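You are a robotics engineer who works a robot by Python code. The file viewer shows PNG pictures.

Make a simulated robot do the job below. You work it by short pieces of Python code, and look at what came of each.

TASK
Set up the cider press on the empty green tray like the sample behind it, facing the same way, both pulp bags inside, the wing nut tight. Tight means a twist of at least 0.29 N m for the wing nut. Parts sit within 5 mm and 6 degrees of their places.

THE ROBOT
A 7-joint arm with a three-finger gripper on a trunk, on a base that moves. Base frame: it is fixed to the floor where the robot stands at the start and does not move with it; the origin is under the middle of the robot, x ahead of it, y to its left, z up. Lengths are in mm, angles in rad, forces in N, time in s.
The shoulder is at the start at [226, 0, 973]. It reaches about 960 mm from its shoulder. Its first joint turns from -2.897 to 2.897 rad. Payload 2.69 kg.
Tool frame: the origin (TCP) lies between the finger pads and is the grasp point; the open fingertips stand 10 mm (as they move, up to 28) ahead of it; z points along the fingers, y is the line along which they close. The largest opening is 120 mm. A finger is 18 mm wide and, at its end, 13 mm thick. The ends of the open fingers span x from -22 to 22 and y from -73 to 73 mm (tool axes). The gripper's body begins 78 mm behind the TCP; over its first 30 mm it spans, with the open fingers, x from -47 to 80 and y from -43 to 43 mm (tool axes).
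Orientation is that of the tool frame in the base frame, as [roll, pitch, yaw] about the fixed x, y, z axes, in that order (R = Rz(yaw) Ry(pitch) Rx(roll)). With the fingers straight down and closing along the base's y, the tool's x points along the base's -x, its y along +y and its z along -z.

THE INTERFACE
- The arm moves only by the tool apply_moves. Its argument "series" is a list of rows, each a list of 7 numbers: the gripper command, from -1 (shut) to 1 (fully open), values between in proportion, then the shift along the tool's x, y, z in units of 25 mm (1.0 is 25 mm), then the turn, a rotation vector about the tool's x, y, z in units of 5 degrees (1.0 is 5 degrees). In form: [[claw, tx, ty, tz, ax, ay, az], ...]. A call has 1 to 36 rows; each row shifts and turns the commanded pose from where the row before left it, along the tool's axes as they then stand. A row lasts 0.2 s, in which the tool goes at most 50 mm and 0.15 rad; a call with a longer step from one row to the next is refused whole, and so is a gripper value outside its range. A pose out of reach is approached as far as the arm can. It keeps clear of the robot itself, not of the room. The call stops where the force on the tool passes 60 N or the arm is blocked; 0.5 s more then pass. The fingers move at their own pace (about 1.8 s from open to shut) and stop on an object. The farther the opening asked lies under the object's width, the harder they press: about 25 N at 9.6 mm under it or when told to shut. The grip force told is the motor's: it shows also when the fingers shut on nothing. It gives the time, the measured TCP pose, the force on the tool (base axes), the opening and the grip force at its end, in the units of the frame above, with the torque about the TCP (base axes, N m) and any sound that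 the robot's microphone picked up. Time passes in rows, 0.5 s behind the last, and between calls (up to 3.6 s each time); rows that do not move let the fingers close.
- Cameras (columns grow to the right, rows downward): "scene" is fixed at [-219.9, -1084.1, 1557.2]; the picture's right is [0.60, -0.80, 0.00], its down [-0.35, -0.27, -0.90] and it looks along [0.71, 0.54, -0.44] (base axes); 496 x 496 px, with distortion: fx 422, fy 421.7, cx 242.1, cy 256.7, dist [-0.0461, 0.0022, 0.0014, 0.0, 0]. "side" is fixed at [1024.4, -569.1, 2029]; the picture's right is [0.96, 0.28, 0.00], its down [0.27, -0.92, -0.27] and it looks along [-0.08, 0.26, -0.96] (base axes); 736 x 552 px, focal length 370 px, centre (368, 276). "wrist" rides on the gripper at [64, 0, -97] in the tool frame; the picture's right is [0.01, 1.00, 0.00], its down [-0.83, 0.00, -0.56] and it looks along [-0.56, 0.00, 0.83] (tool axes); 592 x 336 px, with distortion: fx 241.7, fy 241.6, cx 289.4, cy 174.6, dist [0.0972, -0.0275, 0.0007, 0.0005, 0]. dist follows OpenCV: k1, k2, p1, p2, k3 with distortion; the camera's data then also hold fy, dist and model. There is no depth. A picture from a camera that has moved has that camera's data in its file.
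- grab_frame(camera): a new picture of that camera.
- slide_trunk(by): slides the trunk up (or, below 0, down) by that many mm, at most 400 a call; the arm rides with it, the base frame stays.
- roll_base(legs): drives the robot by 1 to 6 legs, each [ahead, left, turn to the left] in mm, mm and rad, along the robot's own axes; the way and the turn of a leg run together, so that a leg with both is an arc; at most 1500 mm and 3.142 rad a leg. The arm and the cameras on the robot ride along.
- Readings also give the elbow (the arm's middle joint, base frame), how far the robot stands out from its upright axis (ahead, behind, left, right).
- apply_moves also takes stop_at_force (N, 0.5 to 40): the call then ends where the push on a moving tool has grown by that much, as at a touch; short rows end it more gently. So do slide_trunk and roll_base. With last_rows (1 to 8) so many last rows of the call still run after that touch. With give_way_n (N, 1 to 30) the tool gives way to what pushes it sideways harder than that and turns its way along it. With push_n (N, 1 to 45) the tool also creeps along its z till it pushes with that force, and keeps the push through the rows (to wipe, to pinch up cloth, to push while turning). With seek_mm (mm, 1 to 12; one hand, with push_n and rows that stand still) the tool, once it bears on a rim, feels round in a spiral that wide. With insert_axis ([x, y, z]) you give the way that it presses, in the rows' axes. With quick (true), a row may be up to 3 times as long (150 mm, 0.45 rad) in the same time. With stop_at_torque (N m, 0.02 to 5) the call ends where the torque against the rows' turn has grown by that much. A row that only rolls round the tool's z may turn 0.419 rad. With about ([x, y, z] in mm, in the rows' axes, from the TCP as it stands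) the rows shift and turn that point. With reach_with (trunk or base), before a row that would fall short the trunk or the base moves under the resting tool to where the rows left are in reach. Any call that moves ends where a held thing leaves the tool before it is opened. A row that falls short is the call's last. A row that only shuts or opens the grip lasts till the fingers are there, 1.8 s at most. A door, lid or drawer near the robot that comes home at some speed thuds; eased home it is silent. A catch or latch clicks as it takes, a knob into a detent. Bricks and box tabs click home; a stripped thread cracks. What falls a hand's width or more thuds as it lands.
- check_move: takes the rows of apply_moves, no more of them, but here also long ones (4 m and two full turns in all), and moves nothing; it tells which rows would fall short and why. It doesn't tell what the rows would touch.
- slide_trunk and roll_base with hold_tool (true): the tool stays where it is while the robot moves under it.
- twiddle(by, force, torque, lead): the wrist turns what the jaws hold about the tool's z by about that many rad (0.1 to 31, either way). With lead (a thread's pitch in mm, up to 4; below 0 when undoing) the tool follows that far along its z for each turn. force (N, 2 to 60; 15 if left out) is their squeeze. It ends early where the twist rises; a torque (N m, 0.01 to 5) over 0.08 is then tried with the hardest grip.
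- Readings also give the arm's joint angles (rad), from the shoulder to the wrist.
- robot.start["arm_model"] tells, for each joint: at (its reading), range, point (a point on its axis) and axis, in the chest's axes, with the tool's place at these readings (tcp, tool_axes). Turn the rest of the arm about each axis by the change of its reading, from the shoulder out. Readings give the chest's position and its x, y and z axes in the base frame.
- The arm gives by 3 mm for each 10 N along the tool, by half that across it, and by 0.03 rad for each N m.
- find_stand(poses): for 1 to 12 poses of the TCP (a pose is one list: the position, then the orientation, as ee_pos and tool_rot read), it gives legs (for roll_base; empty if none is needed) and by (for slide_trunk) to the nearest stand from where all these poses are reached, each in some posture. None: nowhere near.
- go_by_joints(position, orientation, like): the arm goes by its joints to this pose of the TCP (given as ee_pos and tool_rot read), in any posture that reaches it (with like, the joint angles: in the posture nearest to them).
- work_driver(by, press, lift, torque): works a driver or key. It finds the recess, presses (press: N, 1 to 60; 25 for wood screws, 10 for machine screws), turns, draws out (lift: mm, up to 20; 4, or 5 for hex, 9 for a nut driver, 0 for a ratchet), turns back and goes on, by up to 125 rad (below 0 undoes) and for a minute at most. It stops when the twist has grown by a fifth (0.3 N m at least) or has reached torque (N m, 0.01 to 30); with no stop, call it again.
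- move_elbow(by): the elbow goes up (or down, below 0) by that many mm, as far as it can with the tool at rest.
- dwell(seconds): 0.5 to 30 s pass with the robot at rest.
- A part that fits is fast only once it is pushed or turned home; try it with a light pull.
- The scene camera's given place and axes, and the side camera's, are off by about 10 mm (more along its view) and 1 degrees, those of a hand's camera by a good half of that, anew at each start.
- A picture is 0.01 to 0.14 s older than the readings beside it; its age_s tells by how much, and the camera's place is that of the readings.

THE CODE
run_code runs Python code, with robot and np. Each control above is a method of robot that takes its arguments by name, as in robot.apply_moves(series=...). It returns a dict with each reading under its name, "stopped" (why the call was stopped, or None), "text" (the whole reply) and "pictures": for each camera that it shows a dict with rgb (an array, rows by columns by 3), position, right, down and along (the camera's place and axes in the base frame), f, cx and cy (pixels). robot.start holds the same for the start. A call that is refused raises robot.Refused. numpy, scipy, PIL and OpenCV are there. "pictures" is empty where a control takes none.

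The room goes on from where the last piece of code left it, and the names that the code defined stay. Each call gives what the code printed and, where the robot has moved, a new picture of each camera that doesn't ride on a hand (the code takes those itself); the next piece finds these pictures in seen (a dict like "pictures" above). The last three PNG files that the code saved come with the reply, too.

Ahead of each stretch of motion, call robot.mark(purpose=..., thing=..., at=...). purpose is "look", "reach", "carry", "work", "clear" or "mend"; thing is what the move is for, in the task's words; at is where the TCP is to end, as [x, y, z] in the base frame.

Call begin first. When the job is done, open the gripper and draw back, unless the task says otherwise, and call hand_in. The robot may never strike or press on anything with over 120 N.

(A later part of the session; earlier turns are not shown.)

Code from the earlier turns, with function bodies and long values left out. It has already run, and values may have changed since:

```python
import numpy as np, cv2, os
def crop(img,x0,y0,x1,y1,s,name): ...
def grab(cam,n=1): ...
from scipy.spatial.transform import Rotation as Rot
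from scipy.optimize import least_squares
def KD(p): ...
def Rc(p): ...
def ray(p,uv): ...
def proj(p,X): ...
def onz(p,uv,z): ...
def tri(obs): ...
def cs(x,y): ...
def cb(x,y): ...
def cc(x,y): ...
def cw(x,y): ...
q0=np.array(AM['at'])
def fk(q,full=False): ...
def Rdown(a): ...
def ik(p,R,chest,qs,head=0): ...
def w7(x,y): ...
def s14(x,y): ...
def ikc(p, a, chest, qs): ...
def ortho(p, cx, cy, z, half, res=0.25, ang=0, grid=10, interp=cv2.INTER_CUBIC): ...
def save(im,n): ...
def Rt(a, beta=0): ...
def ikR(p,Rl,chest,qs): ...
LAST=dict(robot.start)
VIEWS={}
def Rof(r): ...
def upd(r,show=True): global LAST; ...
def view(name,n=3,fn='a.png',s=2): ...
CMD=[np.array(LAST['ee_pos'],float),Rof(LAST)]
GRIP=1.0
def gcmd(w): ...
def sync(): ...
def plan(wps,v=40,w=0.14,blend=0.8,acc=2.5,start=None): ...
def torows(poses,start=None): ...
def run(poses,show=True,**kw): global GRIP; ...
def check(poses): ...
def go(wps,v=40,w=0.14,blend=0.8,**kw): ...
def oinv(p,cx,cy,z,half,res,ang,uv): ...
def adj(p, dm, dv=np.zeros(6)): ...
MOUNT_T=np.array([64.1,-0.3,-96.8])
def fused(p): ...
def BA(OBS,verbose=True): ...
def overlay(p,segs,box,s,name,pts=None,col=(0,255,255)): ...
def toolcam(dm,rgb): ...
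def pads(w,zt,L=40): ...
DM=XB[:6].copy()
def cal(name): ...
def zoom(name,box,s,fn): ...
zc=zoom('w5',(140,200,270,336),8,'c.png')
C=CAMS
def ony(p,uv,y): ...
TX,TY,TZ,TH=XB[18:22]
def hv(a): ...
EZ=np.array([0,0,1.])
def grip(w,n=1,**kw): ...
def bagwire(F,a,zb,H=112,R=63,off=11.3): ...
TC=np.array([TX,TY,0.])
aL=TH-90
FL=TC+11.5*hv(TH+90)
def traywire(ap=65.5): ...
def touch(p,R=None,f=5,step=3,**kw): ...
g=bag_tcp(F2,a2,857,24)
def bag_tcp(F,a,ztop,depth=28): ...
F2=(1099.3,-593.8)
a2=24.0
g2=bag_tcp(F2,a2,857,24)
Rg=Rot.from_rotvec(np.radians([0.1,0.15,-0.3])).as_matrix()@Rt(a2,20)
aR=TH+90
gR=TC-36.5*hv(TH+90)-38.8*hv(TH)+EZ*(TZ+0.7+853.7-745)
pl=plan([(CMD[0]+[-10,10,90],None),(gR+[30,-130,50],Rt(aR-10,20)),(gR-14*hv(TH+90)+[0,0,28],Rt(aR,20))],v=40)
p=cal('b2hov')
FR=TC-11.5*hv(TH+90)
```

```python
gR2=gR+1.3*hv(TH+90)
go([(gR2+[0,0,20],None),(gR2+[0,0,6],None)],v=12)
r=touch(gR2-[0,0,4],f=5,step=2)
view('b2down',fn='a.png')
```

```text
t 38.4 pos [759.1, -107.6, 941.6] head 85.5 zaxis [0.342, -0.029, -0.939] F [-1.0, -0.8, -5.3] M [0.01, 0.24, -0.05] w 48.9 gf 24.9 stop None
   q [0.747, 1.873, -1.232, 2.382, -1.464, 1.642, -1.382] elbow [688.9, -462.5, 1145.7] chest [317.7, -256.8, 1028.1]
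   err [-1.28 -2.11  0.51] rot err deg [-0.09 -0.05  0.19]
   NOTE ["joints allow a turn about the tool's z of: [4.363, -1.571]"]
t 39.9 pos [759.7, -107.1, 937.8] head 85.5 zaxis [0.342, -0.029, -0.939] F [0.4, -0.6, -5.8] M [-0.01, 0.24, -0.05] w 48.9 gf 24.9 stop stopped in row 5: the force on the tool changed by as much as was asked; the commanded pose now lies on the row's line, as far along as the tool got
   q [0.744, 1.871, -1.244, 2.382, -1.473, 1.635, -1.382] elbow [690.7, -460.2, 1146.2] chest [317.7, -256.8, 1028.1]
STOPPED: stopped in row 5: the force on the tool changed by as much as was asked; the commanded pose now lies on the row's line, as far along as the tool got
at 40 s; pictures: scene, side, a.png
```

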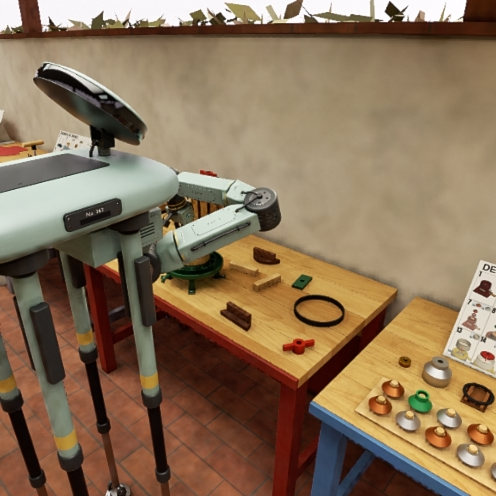

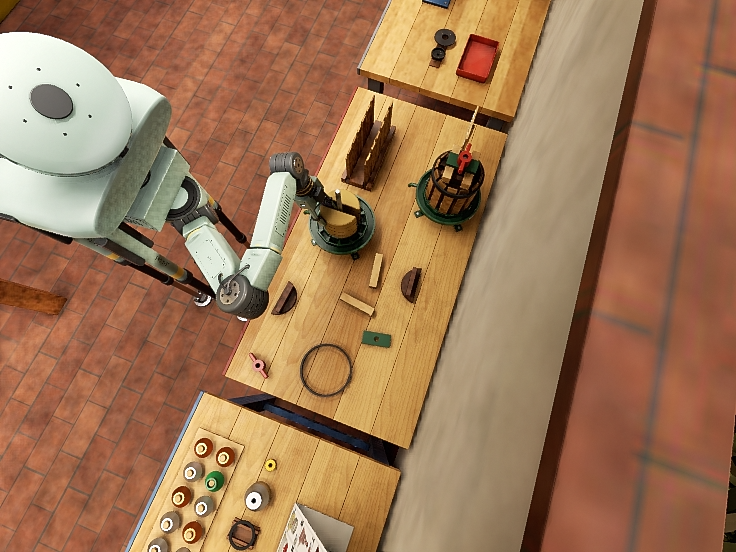

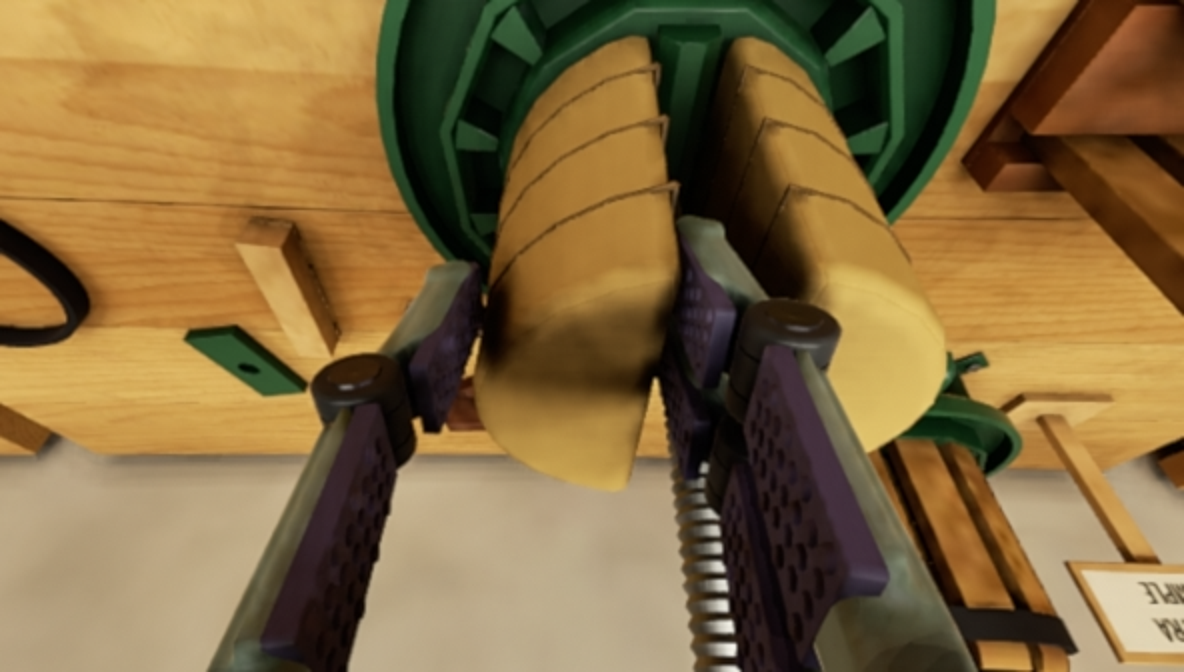

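```python
robot.mark(purpose='clear',thing='second pulp bag',at=[725,-95,1020])
p0=CMD[0].copy(); R0=CMD[1]; sh=-1.0*hv(TH+90)
run([(p0-[0,0,2.0],R0,GRIP),(p0-[0,0,2.0],R0,gcmd(56)),(p0-[0,0,2.0]+sh,R0,gcmd(56))])
go([(CMD[0]-R0[:,2]*50,None,56,18),((725,-95,1030),Rt(70,8),45)],v=30)
view('b2after',fn='a.png')
for base in [(215,-130),(200,-90),(190,-60)]:
    chest=np.array([base[0]+127,base[1],1028.]); print(base)
    for nm,p in [('n0',(768,145,917)),('f5',(856,361,917)),('f5up',(856,361,960)),('-35',TC+75*hv(TH-30)+EZ*969),('-35 hi',TC+110*hv(TH-30)+EZ*1010),('-65',TC+75*hv(TH-60)+EZ*969),('-65 hi',TC+110*hv(TH-60)+EZ*1010),('near',TC-125*hv(TH)+EZ*1015),('plate',(1027,-425,770)),('half2',(1095,-215,790)),('nut',(679,-616,780)),('top',(802,-74,1090))]:
        q,e=ikc(p,90,chest,q0); pts=fk(q,True)[2]+chest
        print('  ',nm,q,round(e,1),'elbow',pts[3],'heading range',np.round([90+np.degrees(q[6]-3),90+np.degrees(q[6]+3)]))
```

```text
t 40.9 pos [758.7, -105.8, 937.4] head 85.5 zaxis [0.342, -0.029, -0.939] F [-0.1, 0.3, 0.1] M [0.0, 0.02, -0.02] w 56.2 gf 0.1 stop None
   q [0.744, 1.871, -1.248, 2.386, -1.477, 1.635, -1.379] elbow [690.7, -460.2, 1146.2] chest [317.4, -256.9, 1028.2]
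   err [-0.92  2.3   1.6 ] rot err deg [0. 0. 0.]
   NOTE ["joints allow a turn about the tool's z of: [4.363, -1.571]"]
t 43.4 pos [725.1, -95.6, 1030.0] head 70.0 zaxis [0.134, -0.048, -0.99] F [0.2, 0.0, 0.8] M [-0.03, -0.02, 0.02] w 44.2 gf 0.1 stop None
   q [0.695, 1.99, -1.065, 2.159, -1.073, 1.768, -1.192] elbow [683.9, -437.8, 1190.1] chest [317.4, -256.8, 1028.2]
   err [ 0.1 -0.6  0. ] rot err deg [-0.03 -0.19 -0.03]
   NOTE ["joints allow a turn about the tool's z of: [4.189, -1.92]"]
(215, -130)
   n0 [ 0.34  1.81 -1.38  2.01 -1.28  1.64 -1.44] 0.0 elbow [ 781.73 -214.86 1118.71] heading range [-164.  179.]
   f5 [-0.32  1.8  -1.58  1.08 -1.36  1.67 -1.73] 0.0 elbow [ 763.67   13.9  1109.66] heading range [-181.  163.]
   f5up [-0.34  1.86 -1.56  1.01 -1.33  1.73 -1.76] 0.0 elbow [ 755.02   19.9  1129.94] heading range [-183.  161.]
   -35 [ 1.01  1.86 -1.28  1.97 -1.19  1.71 -2.12] 0.0 elbow [ 651.96 -402.49 1139.84] heading range [-203.  141.]
   -35 hi [ 0.99  1.91 -1.26  1.81 -1.16  1.78 -2.23] 0.0 elbow [ 653.38 -393.29 1157.78] heading range [-210.  134.]
   -65 [ 1.13  1.85 -1.24  2.06 -1.16  1.71 -2.13] 0.0 elbow [ 618.99 -425.04 1139.66] heading range [-204.  140.]
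   -65 hi [ 1.16  1.9  -1.2   1.95 -1.12  1.77 -2.25] 0.0 elbow [ 605.29 -425.62 1157.57] heading range [-211.  133.]
   near [ 1.07  1.89 -0.89  2.39 -0.85  1.76 -1.64] 0.0 elbow [ 628.39 -410.23 1160.56] heading range [-176.  168.]
   plate [ 1.    1.59 -1.67  1.07 -1.5   1.49 -3.08] 0.0 elbow [ 666.41 -413.68 1031.67] heading range [-258.   86.]
   half2 [ 0.65  1.62 -1.66  1.05 -1.48  1.52 -2.75] 0.0 elbow [ 749.33 -320.25 1042.11] heading range [-239.  104.]
   nut [ 1.94  1.64 -1.67  1.65 -1.51  1.47 -3.44] 0.0 elbow [ 346.28 -478.18 1049.22] heading range [-279.   65.]
   top [ 0.96  2.   -1.01  1.92 -0.95  1.89 -1.95] 0.0 elbow [ 650.22 -374.86 1193.92] heading range [-194.  150.]
(200, -90)
   n0 [ 0.46  1.81 -1.37  2.06 -1.27  1.64 -1.52] 0.0 elbow [ 754.18 -214.85 1118.61] heading range [-169.  175.]
   f5 [-0.2   1.8  -1.56  1.2  -1.36  1.66 -1.74] 0.0 elbow [ 763.32   13.78 1111.46] heading range [-181.  162.]
   f5up [-0.22  1.86 -1.53  1.14 -1.32  1.72 -1.76] 0.0 elbow [ 755.86   19.33 1131.66] heading range [-183.  161.]
   -35 [ 1.08  1.86 -1.3   1.92 -1.2   1.72 -2.23] 0.0 elbow [ 619.49 -375.25 1139.46] heading range [-210.  134.]
   -35 hi [ 1.04  1.91 -1.28  1.75 -1.18  1.78 -2.34] 0.0 elbow [ 625.09 -363.59 1157.43] heading range [-216.  128.]
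   -65 [ 1.19  1.86 -1.26  2.01 -1.18  1.72 -2.25] 0.0 elbow [ 585.09 -395.72 1139.29] heading range [-211.  133.]
   -65 hi [ 1.21  1.9  -1.23  1.88 -1.14  1.78 -2.37] 0.0 elbow [ 575.81 -393.3  1157.27] heading range [-218.  126.]
   near [ 1.22  1.88 -0.9   2.37 -0.86  1.76 -1.81] 0.0 elbow [ 568.32 -395.96 1159.39] heading range [-186.  158.]
   plate [ 0.92  1.57 -1.66  0.83 -1.51  1.51 -3.24] 0.0 elbow [ 672.62 -355.54 1026.29] heading range [-267.   76.]
   half2 [ 0.63  1.61 -1.66  0.9  -1.49  1.53 -2.88] 0.0 elbow [ 738.34 -273.85 1038.67] heading range [-247.   97.]
   nut [ 1.85  1.63 -1.67  1.46 -1.5   1.48 -3.54] 0.0 elbow [ 361.53 -445.31 1045.76] heading range [-285.   59.]
   top [ 1.05  2.   -1.03  1.89 -0.97  1.89 -2.08] 0.0 elbow [ 612.69 -352.6  1193.54] heading range [-201.  143.]
(190, -60)
   n0 [ 0.55  1.8  -1.36  2.08 -1.26  1.64 -1.58] 0.0 elbow [ 731.9  -213.29 1118.46] heading range [-172.  172.]
   f5 [-0.11  1.81 -1.55  1.27 -1.35  1.66 -1.74] 0.0 elbow [ 760.77   14.34 1112.49] heading range [-182.  162.]
   f5up [-0.13  1.86 -1.51  1.22 -1.32  1.72 -1.77] 0.0 elbow [ 753.97   19.71 1132.62] heading range [-183.  161.]
   -35 [ 1.12  1.86 -1.31  1.87 -1.22  1.72 -2.32] 0.0 elbow [ 597.82 -352.89 1139.18] heading range [-215.  129.]
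   -35 hi [ 1.08  1.91 -1.3   1.7  -1.19  1.78 -2.43] 0.0 elbow [ 606.55 -339.69 1157.18] heading range [-221.  123.]
   -65 [ 1.23  1.86 -1.28  1.96 -1.19  1.72 -2.34] 0.0 elbow [ 562.88 -371.82 1139.03] heading range [-216.  128.]
   -65 hi [ 1.24  1.91 -1.25  1.82 -1.16  1.78 -2.46] 0.0 elbow [ 556.99 -367.56 1157.04] heading range [-223.  121.]
   near [ 1.32  1.88 -0.92  2.35 -0.88  1.77 -1.94] 0.0 elbow [ 526.55 -379.01 1158.66] heading range [-193.  151.]
   plate [ 0.82  1.56 -1.64  0.56 -1.52  1.52 -3.4 ] 0.0 elbow [ 688.16 -299.3  1020.72] heading range [-277.   67.]
   half2 [ 0.6   1.6  -1.65  0.75 -1.49  1.54 -2.99] 0.0 elbow [ 733.92 -234.21 1035.42] heading range [-253.   91.]
   nut [ 1.78  1.62 -1.67  1.31 -1.5   1.49 -3.62] 0.0 elbow [ 376.74 -419.18 1042.61] heading range [-289.   54.]
   top [ 1.11  2.   -1.05  1.86 -0.98  1.89 -2.18] 0.0 elbow [ 587.01 -333.17 1193.28] heading range [-207.  137.]
at 43 s; pictures: scene, side, a.png
```

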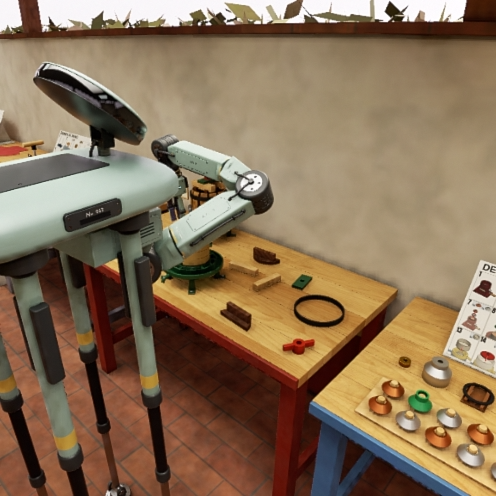

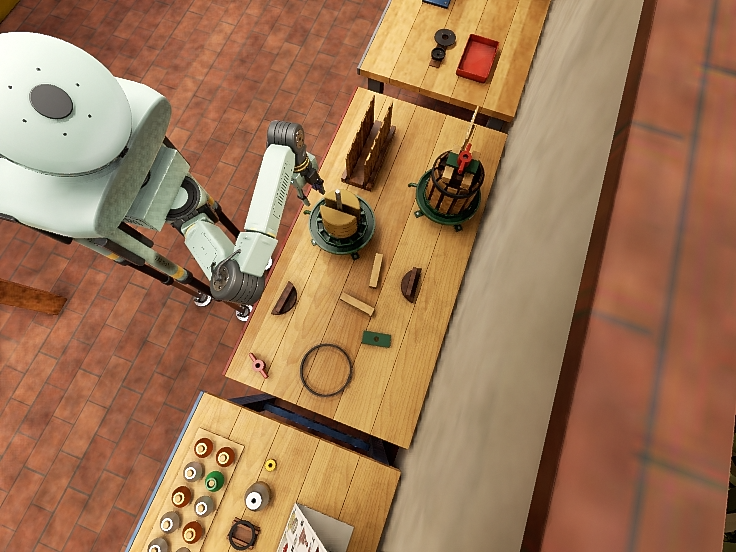

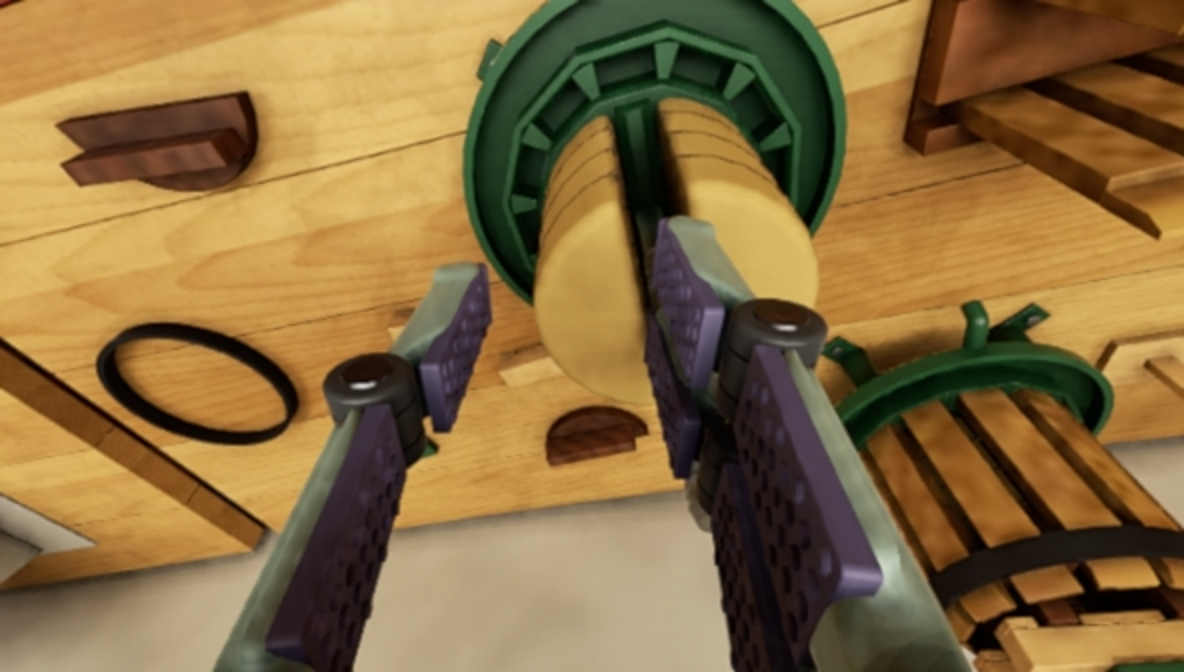

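```python
robot.mark(purpose='reach',thing='stave',at=[768,145,917])
r=upd(robot.roll_base(legs=[[22,130,0]])); print(r['robot x, y, heading']); sync()
pl=plan([((768,165,985),Rt(TH),26)]); print(check(pl)); run(pl)
view('s0pre',fn='a.png'); p=cal('s0pre')
save(ortho(p,805,170,923,75,0.15,TH),'b.png')
overlay(p,traywire()+bagwire(FR,aR,TZ)+bagwire(FL,aL,TZ),(230,150,450,336),4,'c.png');
```

```text
t 45.3 pos [746.4, 39.0, 1029.7] head 70.3 zaxis [0.135, -0.049, -0.99] F [-0.1, -1.0, -0.4] M [0.01, -0.01, 0.01] w 44.2 gf 0.0 stop None
   q [0.693, 1.991, -1.065, 2.159, -1.073, 1.768, -1.192] elbow [706.5, -305.0, 1192.9] chest [338.6, -125.4, 1028.3]
[212.9, -128.9, 0.003]
every row is in reach
t 48.4 pos [768.3, 165.1, 983.2] head -4.8 zaxis [0.003, 0.002, -1.0] F [-0.1, 0.3, 0.0] M [0.0, -0.02, -0.01] w 26.5 gf 0.1 stop None
   q [0.321, 1.955, -1.328, 1.895, -1.129, 1.66, 0.162] elbow [762.6, -194.8, 1171.0] chest [338.7, -125.1, 1028.2]
   err [ 0.3  0.1 -1.8] rot err deg [ 0.1  -0.16 -0.07]
   NOTE ["joints allow a turn about the tool's z of: [2.793, -3.142]"]
at 48 s; pictures: scene, side, a.png, b.png, c.png
```

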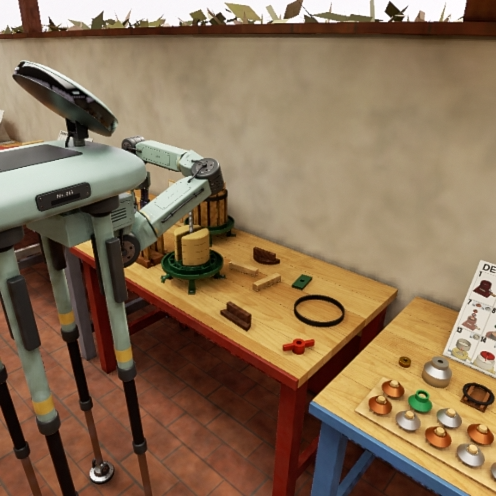

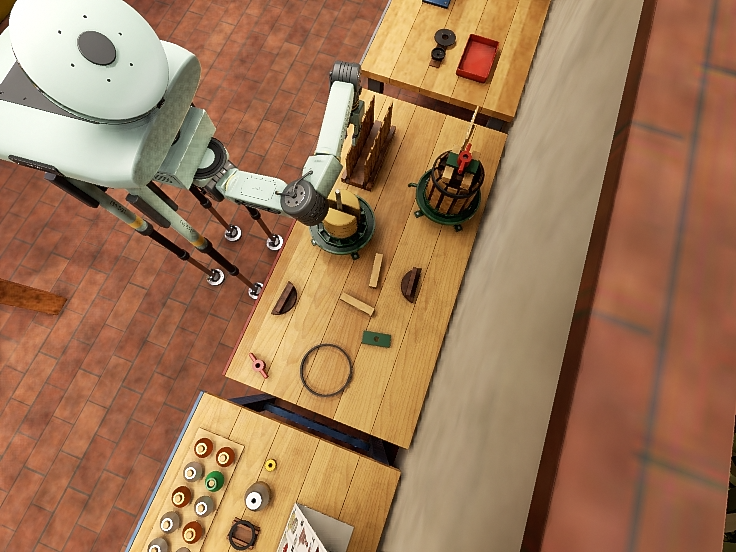

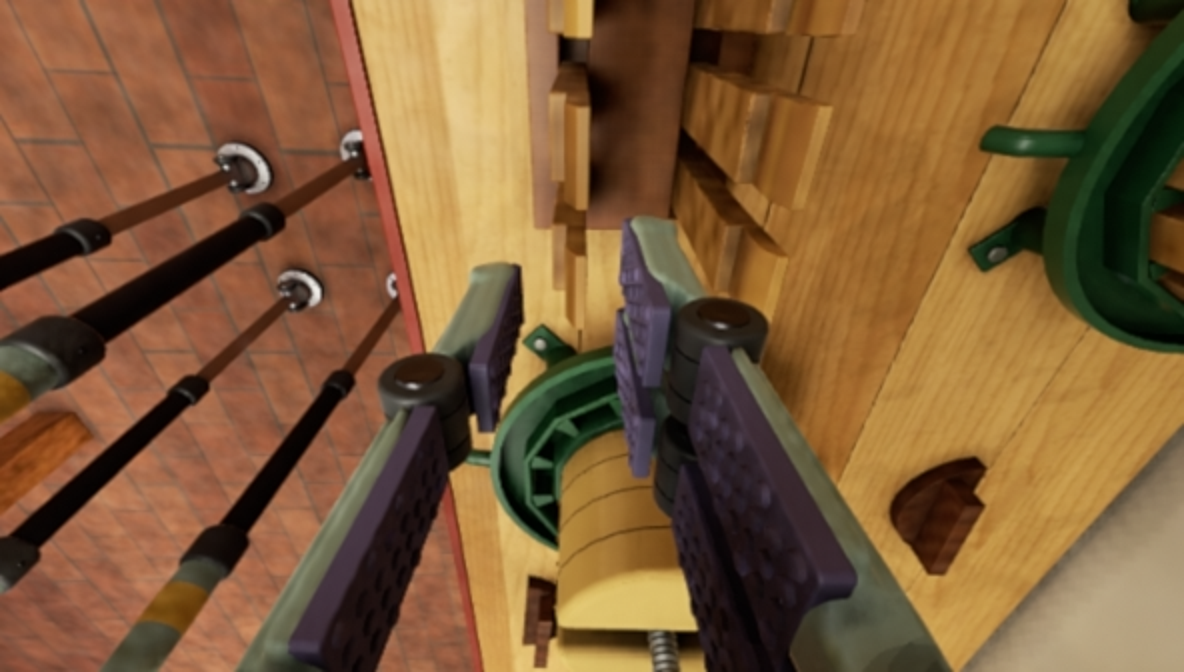

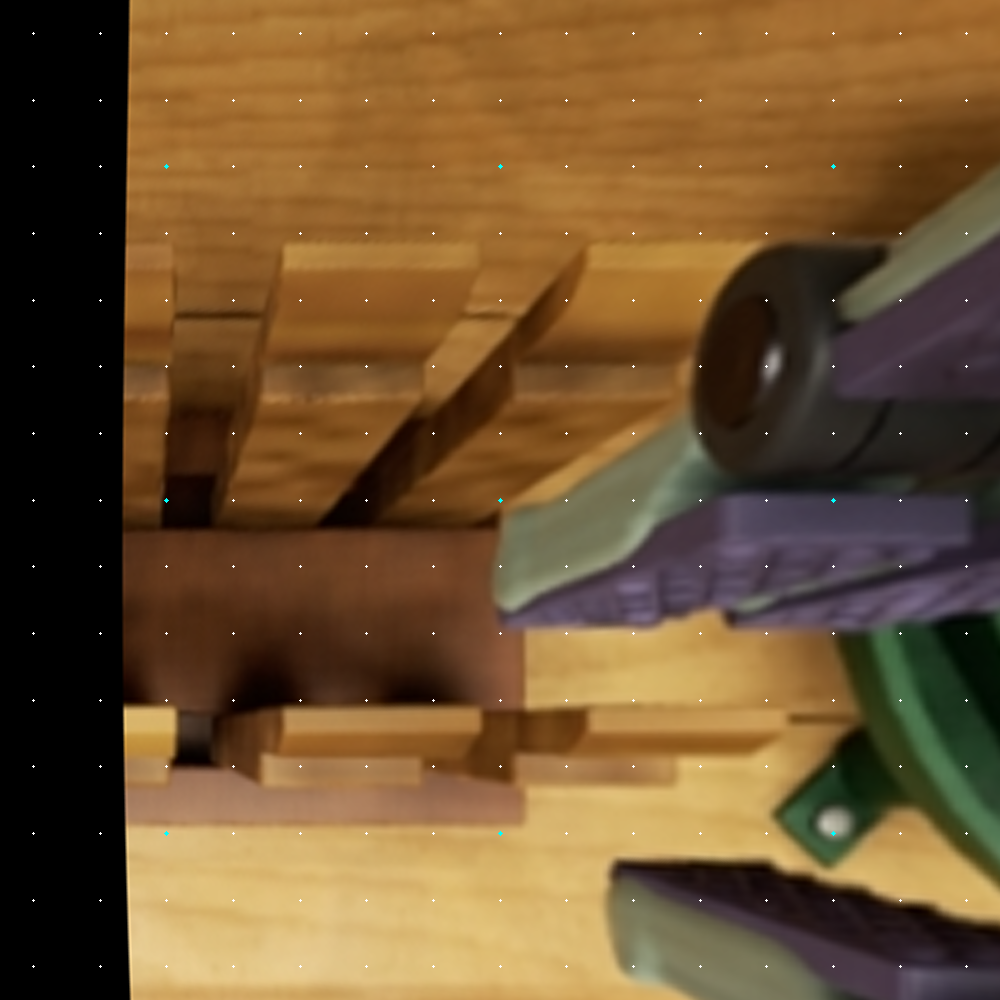

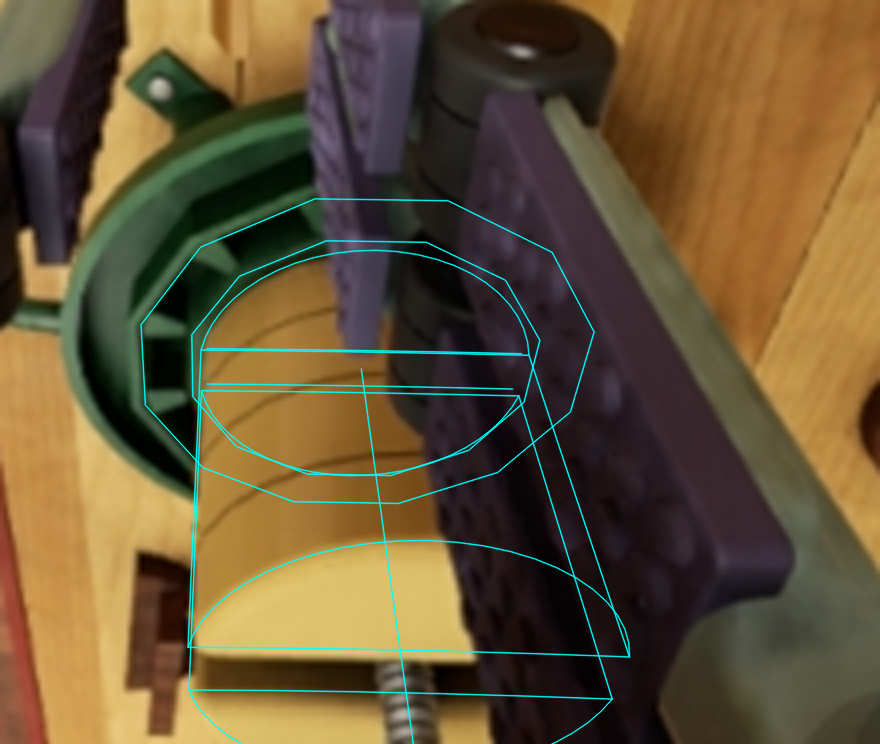

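```python
def onx(p,uv,x):
    d=ray(p,uv); o=np.array(p['position'],float); return o+d*(x-o[0])/d[0]
tc=toolcam(DM,VIEWS['s0pre']['rgb'])
print(onx(tc,cw(520,265),8.7),onx(tc,cw(624,220),21.7))
print('w49',onx(tc,cw(476,264),8.7),onx(tc,cw(679,218),21.7))
print('w120',onx(tc,[50+735/7-.5,130+112/7-.5],8.7),onx(tc,[385+228/6-.5,110+85/6-.5],21.7))
overlay(tc,pads(26.5,21,47),(220,95,360,250),6,'a.png')
SC=np.array([1139.0,138.5,0])
def circ(c,r,z,a0=0,a1=360,n=73): return [np.array([c[0],c[1],z])+r*hv(t) for t in np.linspace(a0,a1,n)]
def oncyl(p,uv,c,r):
    d=ray(p,uv); o=np.array(p['position'],float); oc=o[:2]-c[:2]
    A=d[:2]@d[:2]; B=2*oc@d[:2]; Cc=oc@oc-r*r; t=(-B-np.sqrt(B*B-4*A*Cc))/(2*A); return o+t*d
for r_ in (81,84):
    print(r_,'hoop bottom',oncyl(C['w5'],zc(560,170),SC,r_),oncyl(cal('b2after'),cw(1100,529),SC,r_),'top',oncyl(C['w5'],zc(520,290),SC,r_),oncyl(cal('b2after'),cw(1100,553),SC,r_))
print('stave top',oncyl(C['w5'],zc(475,432),SC,71),oncyl(cal('b2after'),cw(1125,586),SC,71))
zz=zoom('b2after',(450,230,592,336),8,'b.png')
```

```text
[  8.7  -13.41  22.46] [21.7  13.42 21.42]
w49 [  8.7  -25.09  22.53] [21.7  27.41 23.25]
w120 [  8.7  -60.01   4.99] [21.7  59.93  4.12]
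81 hoop bottom [1094.14   71.05  942.6 ] [1058.47  147.21  945.8 ] top [1095.56   70.13  960.24] [1058.01  137.55  960.45]
84 hoop bottom [1093.29   68.02  943.98] [1055.29  145.52  947.15] top [1094.7    67.13  961.41] [1055.04  136.04  961.6 ]
stave top [1099.75   79.33  975.93] [1068.08  141.85  976.86]
at 48 s; pictures: a.png, b.png
```

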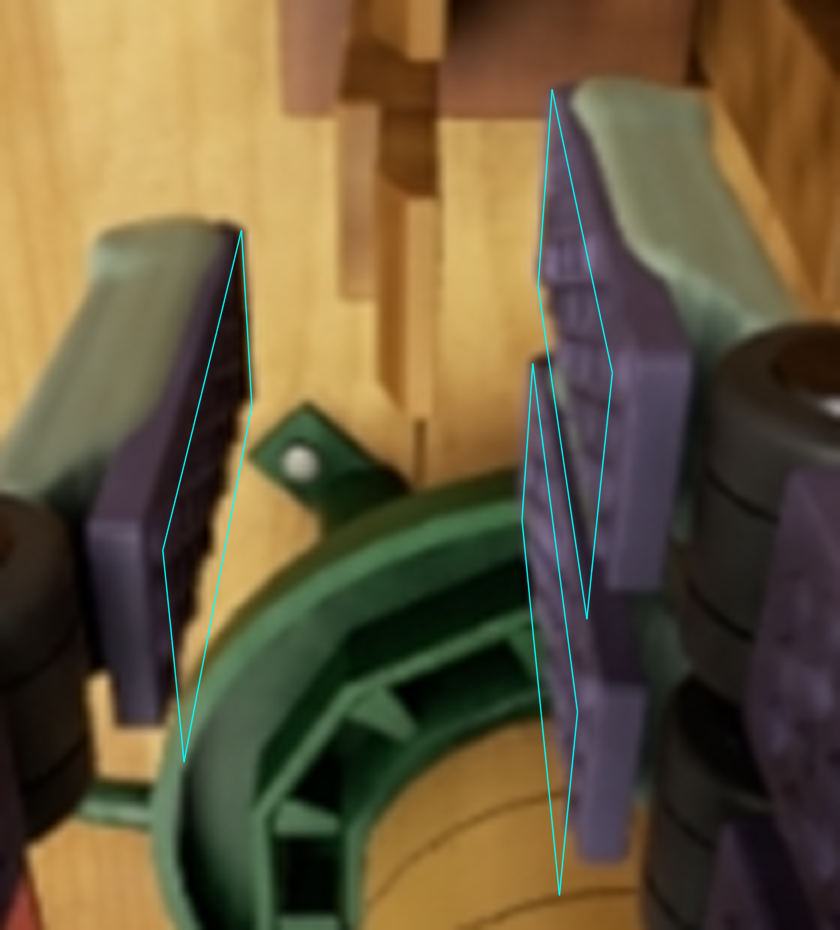

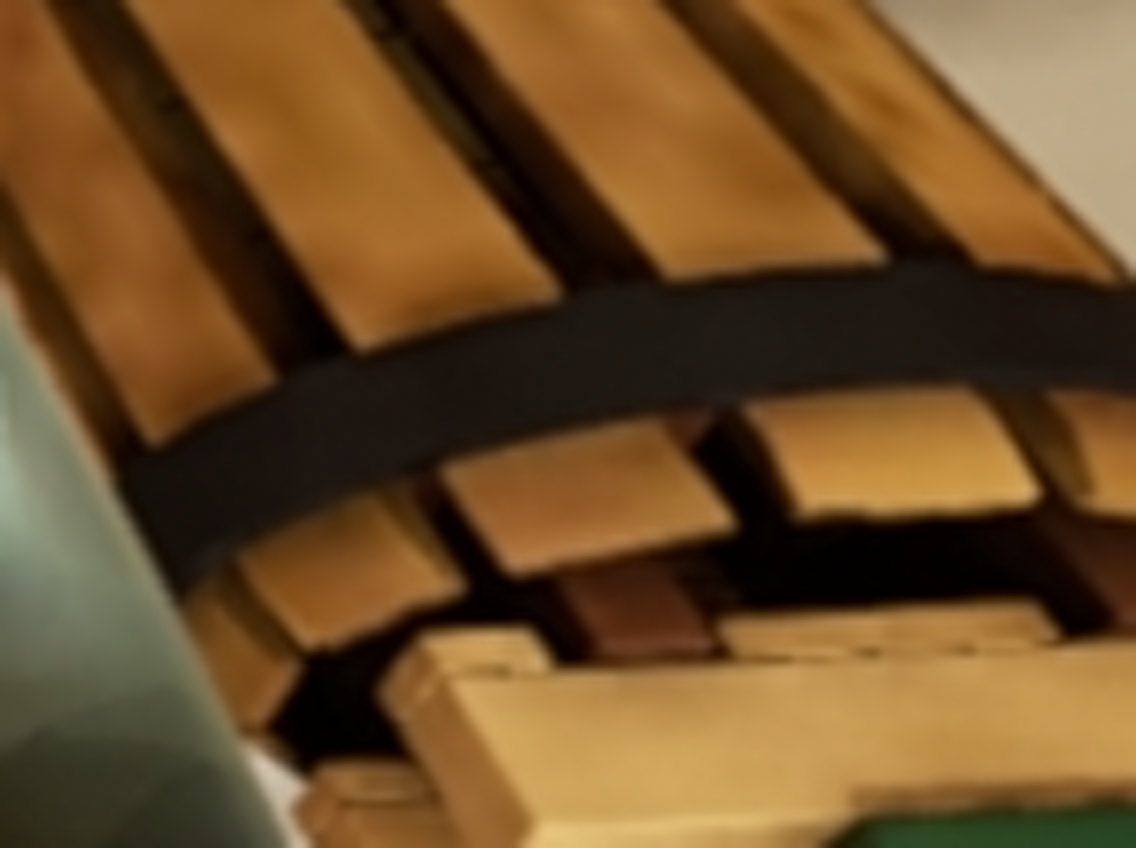

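```python
U1=hv(TH); U2=hv(TH+90)
N0=np.array([772.0,144.5,0.])
def stave_xy(row,i): return N0+70*row*U1+46*i*U2   # centre of inner face
def ringpath(p_from,phi,z,a0,a1,side,rr=118,rend=75):
    # waypoints round the tray from p_from to pocket angle phi; side=+1 counter-clockwise (near side), -1 far side
    d=np.array(p_from)[:2]-TC[:2]; D=np.linalg.norm(d); b=np.degrees(np.arctan2(d[1],d[0]))
    t=b+side*np.degrees(np.arccos(min(1,rr/D)))
    span=((phi-b)*side)%360; tspan=((t-b)*side)%360
    pts=[]
    if span>tspan+10:
        n=max(1,int(np.ceil((span-tspan)/30)))
        for j in range(n+1):
            ang=t+side*(span-tspan)*j/n
            pts.append(TC+(rr if j<n else rr-12)*hv(ang)+EZ*z)
    else: pts.append(TC+(rr-8)*hv(phi)+EZ*z)
    L=np.cumsum([np.linalg.norm(q-p) for p,q in zip([np.array(p_from)]+pts[:-1],pts)])
    out=[]; prev=np.array(p_from); pa=a0
    for q,l in zip(pts,L):
        a=a0+(a1-a0)*l/L[-1]
        k=int(np.ceil(abs(a-pa)/80)) or 1
        for j in range(1,k+1): out.append((prev+(q-prev)*j/k,Rt(pa+(a-pa)*j/k)))
        prev=q; pa=a
    return out
g=stave_xy(0,0)-4*U1+EZ*915
for k,a1,side in [(-1,TH+150,-1),(-1,TH-210,-1),(-2,TH+120,1),(0,TH-180,-1)]:
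    phi=TH+30*k; up=g+EZ*60
    w=[(g,Rt(TH)),(up,None)]+ringpath(up+EZ*30,phi,1010,TH,a1,side)+[(TC+72.5*hv(phi)+EZ*1000,None),(TC+72.5*hv(phi)+EZ*968,None)]
    pl=plan(w); print(k,a1,len(pl),check(pl))
```

```text
-1 145.27165403664432 27 would fall short: row 24 (row 24: joint 6, 7 at its end (1 is at the shoulder); short by 7.0 mm and 0.052 rad; another posture of the arm reaches the last pose; with reach_with the robot looks for a place from which the rows are in reach)
-1 -214.72834596335568 34 would fall short: row 33 (row 33: joint 2, 7 at its end (1 is at the shoulder); short by 11.0 mm and 0.017 rad; another posture of the arm reaches the last pose; with reach_with the robot looks for a place from which the rows are in reach)
-2 115.27165403664432 23 every row is in reach
0 -184.72834596335568 30 every row is in reach
at 48 s; pictures: scene, side
```

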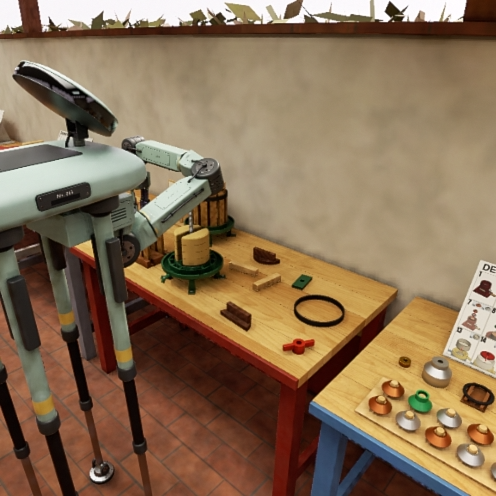

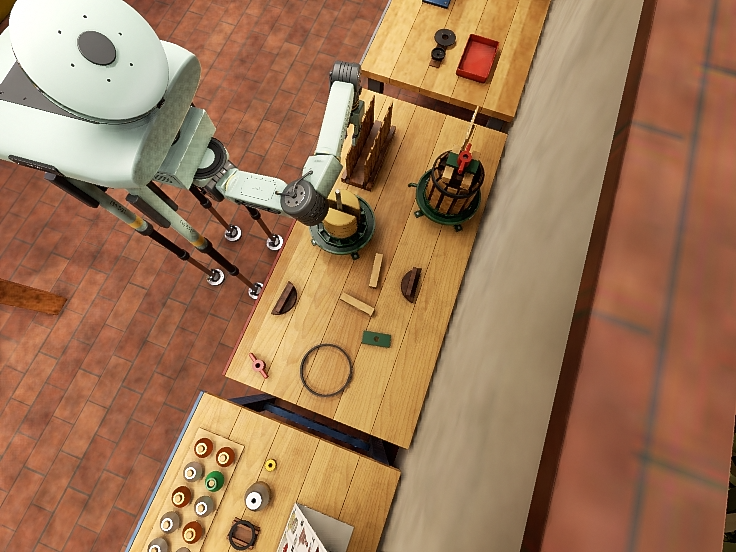

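```python
phi=TH-30
for a1 in (TH+150,TH+153,TH+157):
  for side in (-1,1):
    up=g+EZ*60
    w=[(g,Rt(TH)),(up,None)]+ringpath(up+EZ*30,phi,1008,TH,TH+135,side)+[(TC+75*hv(phi)+EZ*1003,Rt(a1)),(TC+72.5*hv(phi)+EZ*1000,None),(TC+72.5*hv(phi)+EZ*968,None)]
    pl=plan(w); print(a1,side,len(pl),check(pl))
# elbow swivel versus q7 at that pocket
chest=np.array(LAST['chest position'])
for q2 in (1.8,1.9,2.0,2.1,2.16):
  for z in (1000,968):
    pl_=TC+72.5*hv(phi)+EZ*z-chest; Rl=Rt(TH+150)
    f=lambda q:np.r_[fk(q)[0]-pl_,300*Rot.from_matrix(Rl.T@fk(q)[1]).as_rotvec(),100*(q[1]-q2)]
    s=least_squares(f,[1,q2,-1.2,1.9,-1.1,1.7,-3]); print(q2,z,s.x)
```

```text
145.27165403664432 -1 26 every row is in reach
145.27165403664432 1 26 every row is in reach
148.27165403664432 -1 26 would fall short: row 24 (row 24: joint 6, 7 at its end (1 is at the shoulder); short by 7.0 mm and 0.052 rad; another posture of the arm reaches the last pose; with reach_with the robot looks for a place from which the rows are in reach)
148.27165403664432 1 26 would fall short: row 24 (row 24: joint 6, 7 at its end (1 is at the shoulder); short by 7.0 mm and 0.052 rad; another posture of the arm reaches the last pose; with reach_with the robot looks for a place from which the rows are in reach)
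152.27165403664432 -1 27 would fall short: row 24, 25 (row 24: joint 6, 7 at its end (1 is at the shoulder); short by 4.0 mm and 0.07 rad; another posture of the arm reaches the last pose; with reach_with the robot looks for a place from which the rows are in reach)
152.27165403664432 1 27 would fall short: row 24, 25 (row 24: joint 6, 7 at its end (1 is at the shoulder); short by 4.0 mm and 0.07 rad; another posture of the arm reaches the last pose; with reach_with the robot looks for a place from which the rows are in reach)
1.8 1000 [ 0.97  1.8  -1.17  1.92 -1.21  1.85 -3.06]
1.8 968 [ 1.    1.8  -1.25  1.97 -1.23  1.77 -3.07]
1.9 1000 [ 1.01  1.9  -1.24  1.92 -1.14  1.75 -3.11]
1.9 968 [ 1.03  1.9  -1.31  1.97 -1.17  1.67 -3.11]
2.0 1000 [ 1.05  2.   -1.3   1.92 -1.07  1.66 -3.15]
2.0 968 [ 1.06  2.   -1.37  1.97 -1.1   1.58 -3.15]
2.1 1000 [ 1.08  2.1  -1.36  1.92 -1.    1.57 -3.2 ]
2.1 968 [ 1.08  2.1  -1.43  1.97 -1.03  1.49 -3.2 ]
2.16 1000 [ 1.09  2.16 -1.39  1.92 -0.96  1.52 -3.24]
2.16 968 [ 1.09  2.16 -1.46  1.97 -0.99  1.44 -3.23]
at 48 s; pictures: scene, side
```

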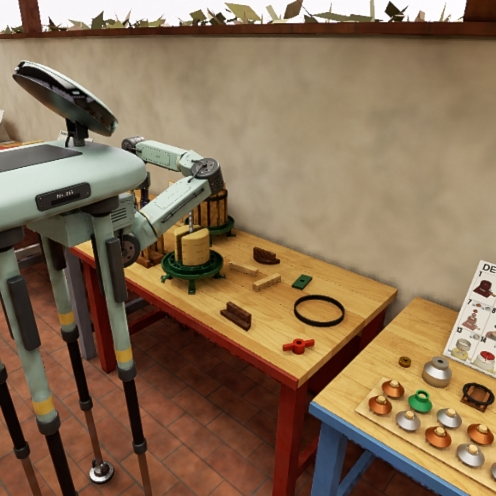

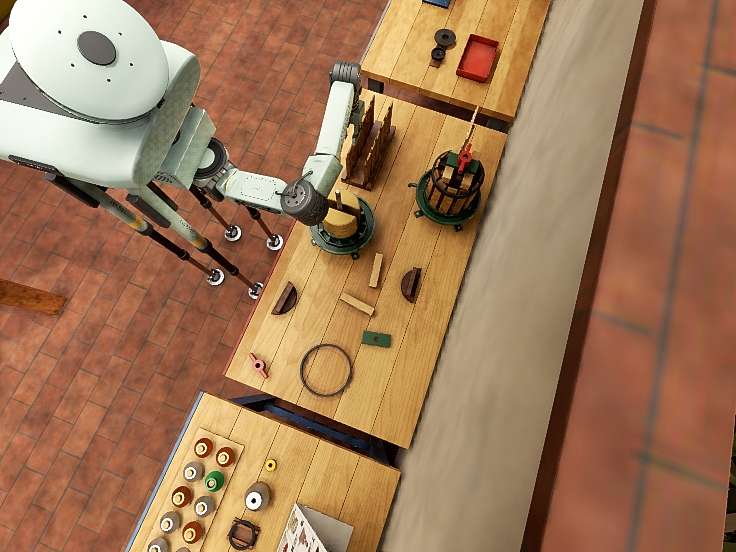

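```python
N0=np.array([771.8,144.5,0.])
def stavewire(c,a,ztop,L=173.5):
    # c: centre of the inner face; a: heading of the inward normal
    n=hv(a); s=hv(a+90); c=np.array([c[0],c[1],0.])
    prof=[(0,0),(3,0),(8,17),(8,32),(13,32),(13,L),(0,L),(0,0)]
    out=[[c-n*u+s*sg*15+EZ*(ztop-d) for u,d in prof] for sg in(-1,1)]
    out+=[[out[0][i],out[1][i]] for i in (0,1,4,5,6)]
    return out
g=stave_xy(1,0)-4*U1+EZ*915.5
robot.mark(purpose='reach',thing='stave',at=g.tolist())
go([(g+EZ*45,Rt(TH),24),(g,None,22,20)],v=35)
view('s1pre',fn='a.png'); p=cal('s1pre')
overlay(p,stavewire(stave_xy(1,0),TH,923.5)+stavewire(stave_xy(1,1),TH,923.5)+stavewire(stave_xy(0,0),TH,923.5),(150,0,360,230),5,'b.png');
```

```text
t 50.4 pos [836.4, 138.5, 912.3] head -4.7 zaxis [-0.005, 0.001, -1.0] F [0.1, 0.7, -0.1] M [0.03, 0.04, 0.04] w 21.9 gf 0.0 stop None
   q [0.379, 1.84, -1.463, 1.84, -1.278, 1.6, -0.002] elbow [773.4, -217.6, 1126.1] chest [338.7, -125.1, 1028.2]
   err [-1.18 -0.56 -3.2 ] rot err deg [ 0.08  0.31 -0.02]
   NOTE ["joints allow a turn about the tool's z of: [3.142, -2.967]"]
at 50 s; pictures: scene, side, a.png, b.png
```

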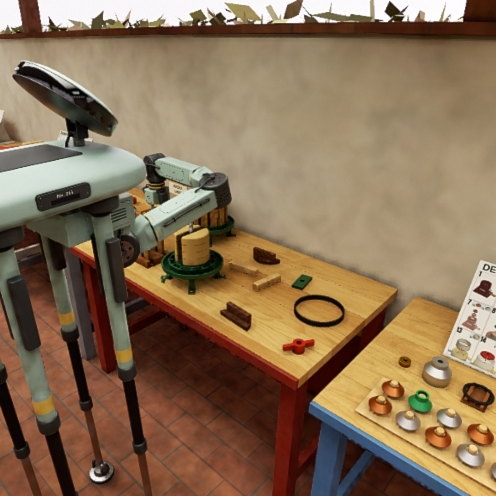

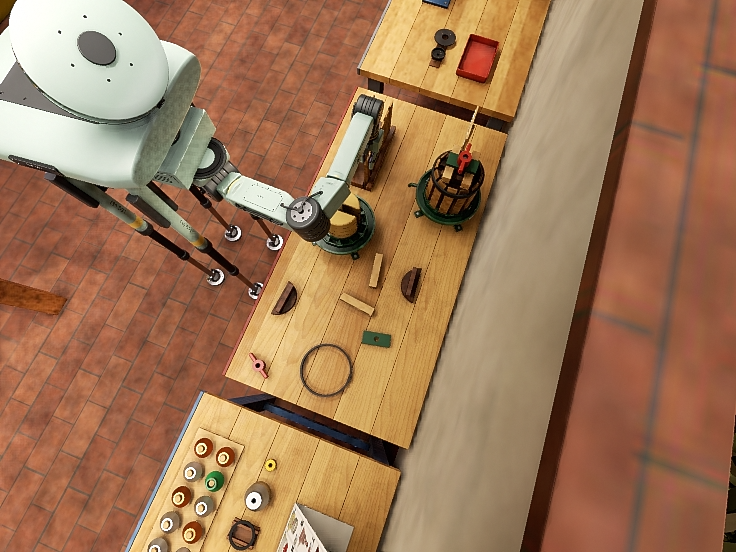

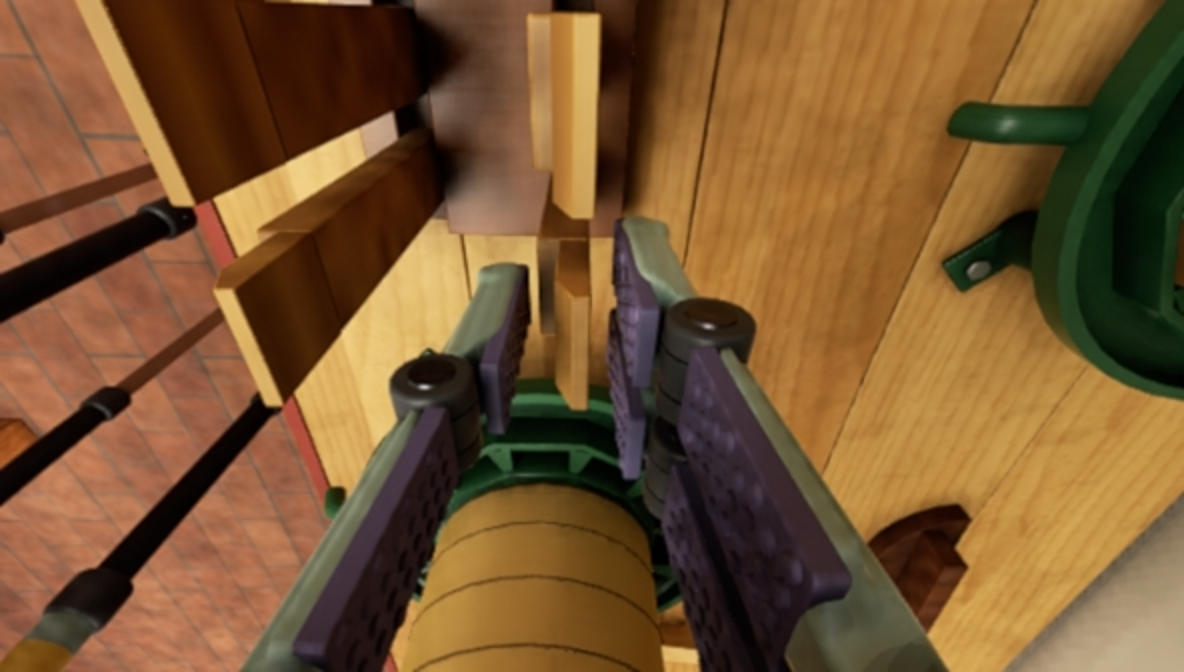

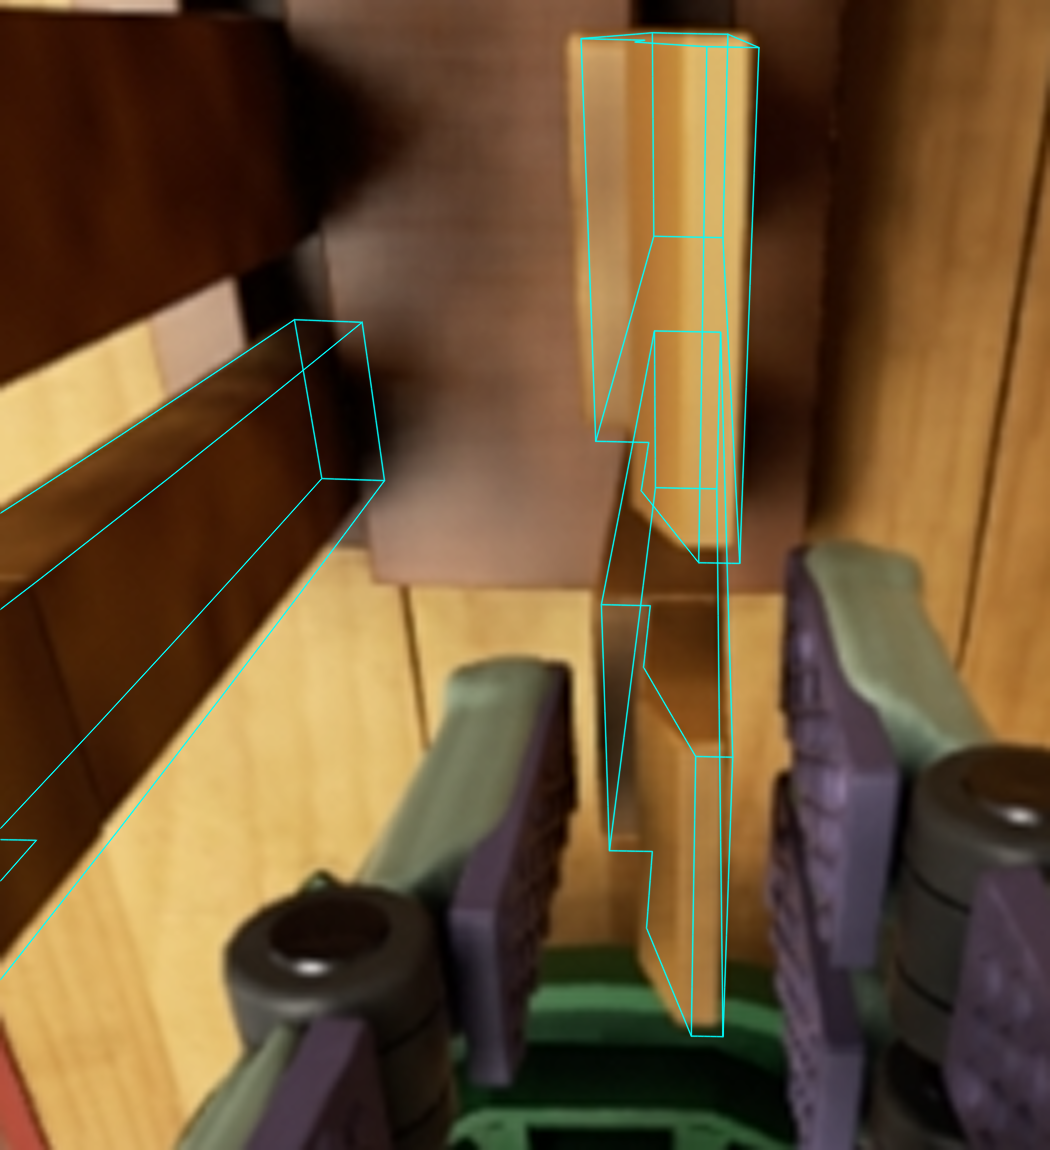

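```python
tc=toolcam(DM,VIEWS['s1pre']['rgb'])
Z=lambda x,y:[150+(x+.5)/5-.5,(y+.5)/5-.5]
def mdl(x):
    x0,y0,z0,yaw,d,wd,tt,dn=x
    P=[(46-wd/2,0,0),(46-wd/2,-tt,0),(46+wd/2,0,0),(46+wd/2,-tt,0),(wd/2,0,0),(wd/2,-tt,0),(-wd/2,0,0),(-wd/2,-tt,0),(46+wd/2,-13,d),(46-wd/2,-13,d),(wd/2,-13,d),(-wd/2,-13,d),(-wd/2,-8,dn),(46-wd/2,-8,dn)]
    return np.array(P)@Rot.from_euler('z',yaw).as_matrix().T+[x0,y0,z0]
uv=np.array([Z(*a) for a in [(735,547),(695,547),(752,37),(692,35),(727,742),(690,742),(722,1027),(690,1027),(568,35),(585,425),(595,597),(603,835),(640,955),(633,500)]])
s=least_squares(lambda x:(proj(tc,mdl(x))-uv).ravel(),[0,4,-10,0,32,30,3,15]); print(s.x,np.degrees(s.x[3]),np.round(s.fun,1))
p=VIEWS['s1pre']; print(p['position']-p['R']@MOUNT_T, p['ee'])
```

```text
[  1.73   4.81 -10.45  -0.01  32.77  29.61   3.04  10.58] -0.34272675186660845 [-0.4  0.1 -0.6 -0.  -0.9 -0.2  0.6  0.1  0.2  0.9  0.1  0.9 -0.3 -0.7 -0.3 -0.8  0.7 -0.8  0.8  0.5  0.2 -0.5  0.6  0.5  0.2 -0.2 -0.5  0.2]
[836.47 137.84 912.24] [836.4 138.5 912.3]
at 50 s; pictures: none, as the robot has not moved
```

```python
CMD[0]=CMD[0]+[-0.8,-0.5,-2.6]
t=CMD[0]+CMD[1]@np.array([1.7,0.8,-2.0])
run([(t,CMD[1],gcmd(16)),(t,CMD[1],-1)])
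view('s1grip',fn='a.png')
def carry_stave(k,a0,a1,side,zh=1001):
    phi=TH+30*k; up=CMD[0]+EZ*45
    w=[(up,None,None,25)]+ringpath(up+EZ*30,phi,1010,a0,a1,side)+[(TC+72.6*hv(phi)+EZ*zh,Rt(a1),None,18)]
    return plan(w)
pl=carry_stave(-2,TH,TH+120,-1); print(len(pl),check(pl))
for p_,R_,g_ in pl: print(p_,round(np.linalg.norm((p_-TC)[:2])),round(np.degrees(np.arctan2(R_[1,1],R_[0,1]))))
```

```text
t 51.3 pos [838.5, 137.9, 915.0] head -4.7 zaxis [-0.0, 0.005, -1.0] F [0.3, -0.2, 0.5] M [-0.01, -0.02, 0.02] w 7.9 gf 24.7 stop None
   q [0.38, 1.843, -1.457, 1.84, -1.279, 1.599, -0.002] elbow [773.3, -220.0, 1127.9] chest [338.7, -125.1, 1028.2]
   err [ 0.79 -2.29  0.1 ] rot err deg [ 0.29  0.01 -0.02]
   NOTE ["joints allow a turn about the tool's z of: [3.142, -2.967]"]
22 every row is in reach
[837.71 140.19 919.53] 217 -5
[837.71 140.19 933.44] 217 -5
[839.15 136.88 953.09] 214 -4
[845.37 122.57 965.19] 201 2
[854.56 101.41 971.55] 183 9
[863.76  80.24 977.91] 166 17
[872.96  59.08 984.27] 150 25
[882.15  37.91 990.62] 137 33
[891.35  16.74 996.98] 127 40
[ 900.55   -4.42 1003.34] 120 48
[ 908.56  -25.96 1008.37] 117 56
[ 913.56  -48.45 1010.  ] 114 63
[ 916.83  -71.37 1010.  ] 115 71
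[ 915.3   -93.79 1010.  ] 115 79
[ 908.1  -115.62 1010.  ] 114 87
[ 898.22 -135.86 1010.  ] 115 94
[ 881.98 -150.56 1010.  ] 111 102
[ 861.8  -161.3  1009.94] 106 110
[ 846.56 -162.14 1008.18] 99 114
[ 838.45 -150.92 1004.47] 85 115
[ 834.32 -142.18 1001.87] 76 115
[ 832.95 -139.26 1001.  ] 73 115
at 51 s; pictures: scene, side, a.png
```

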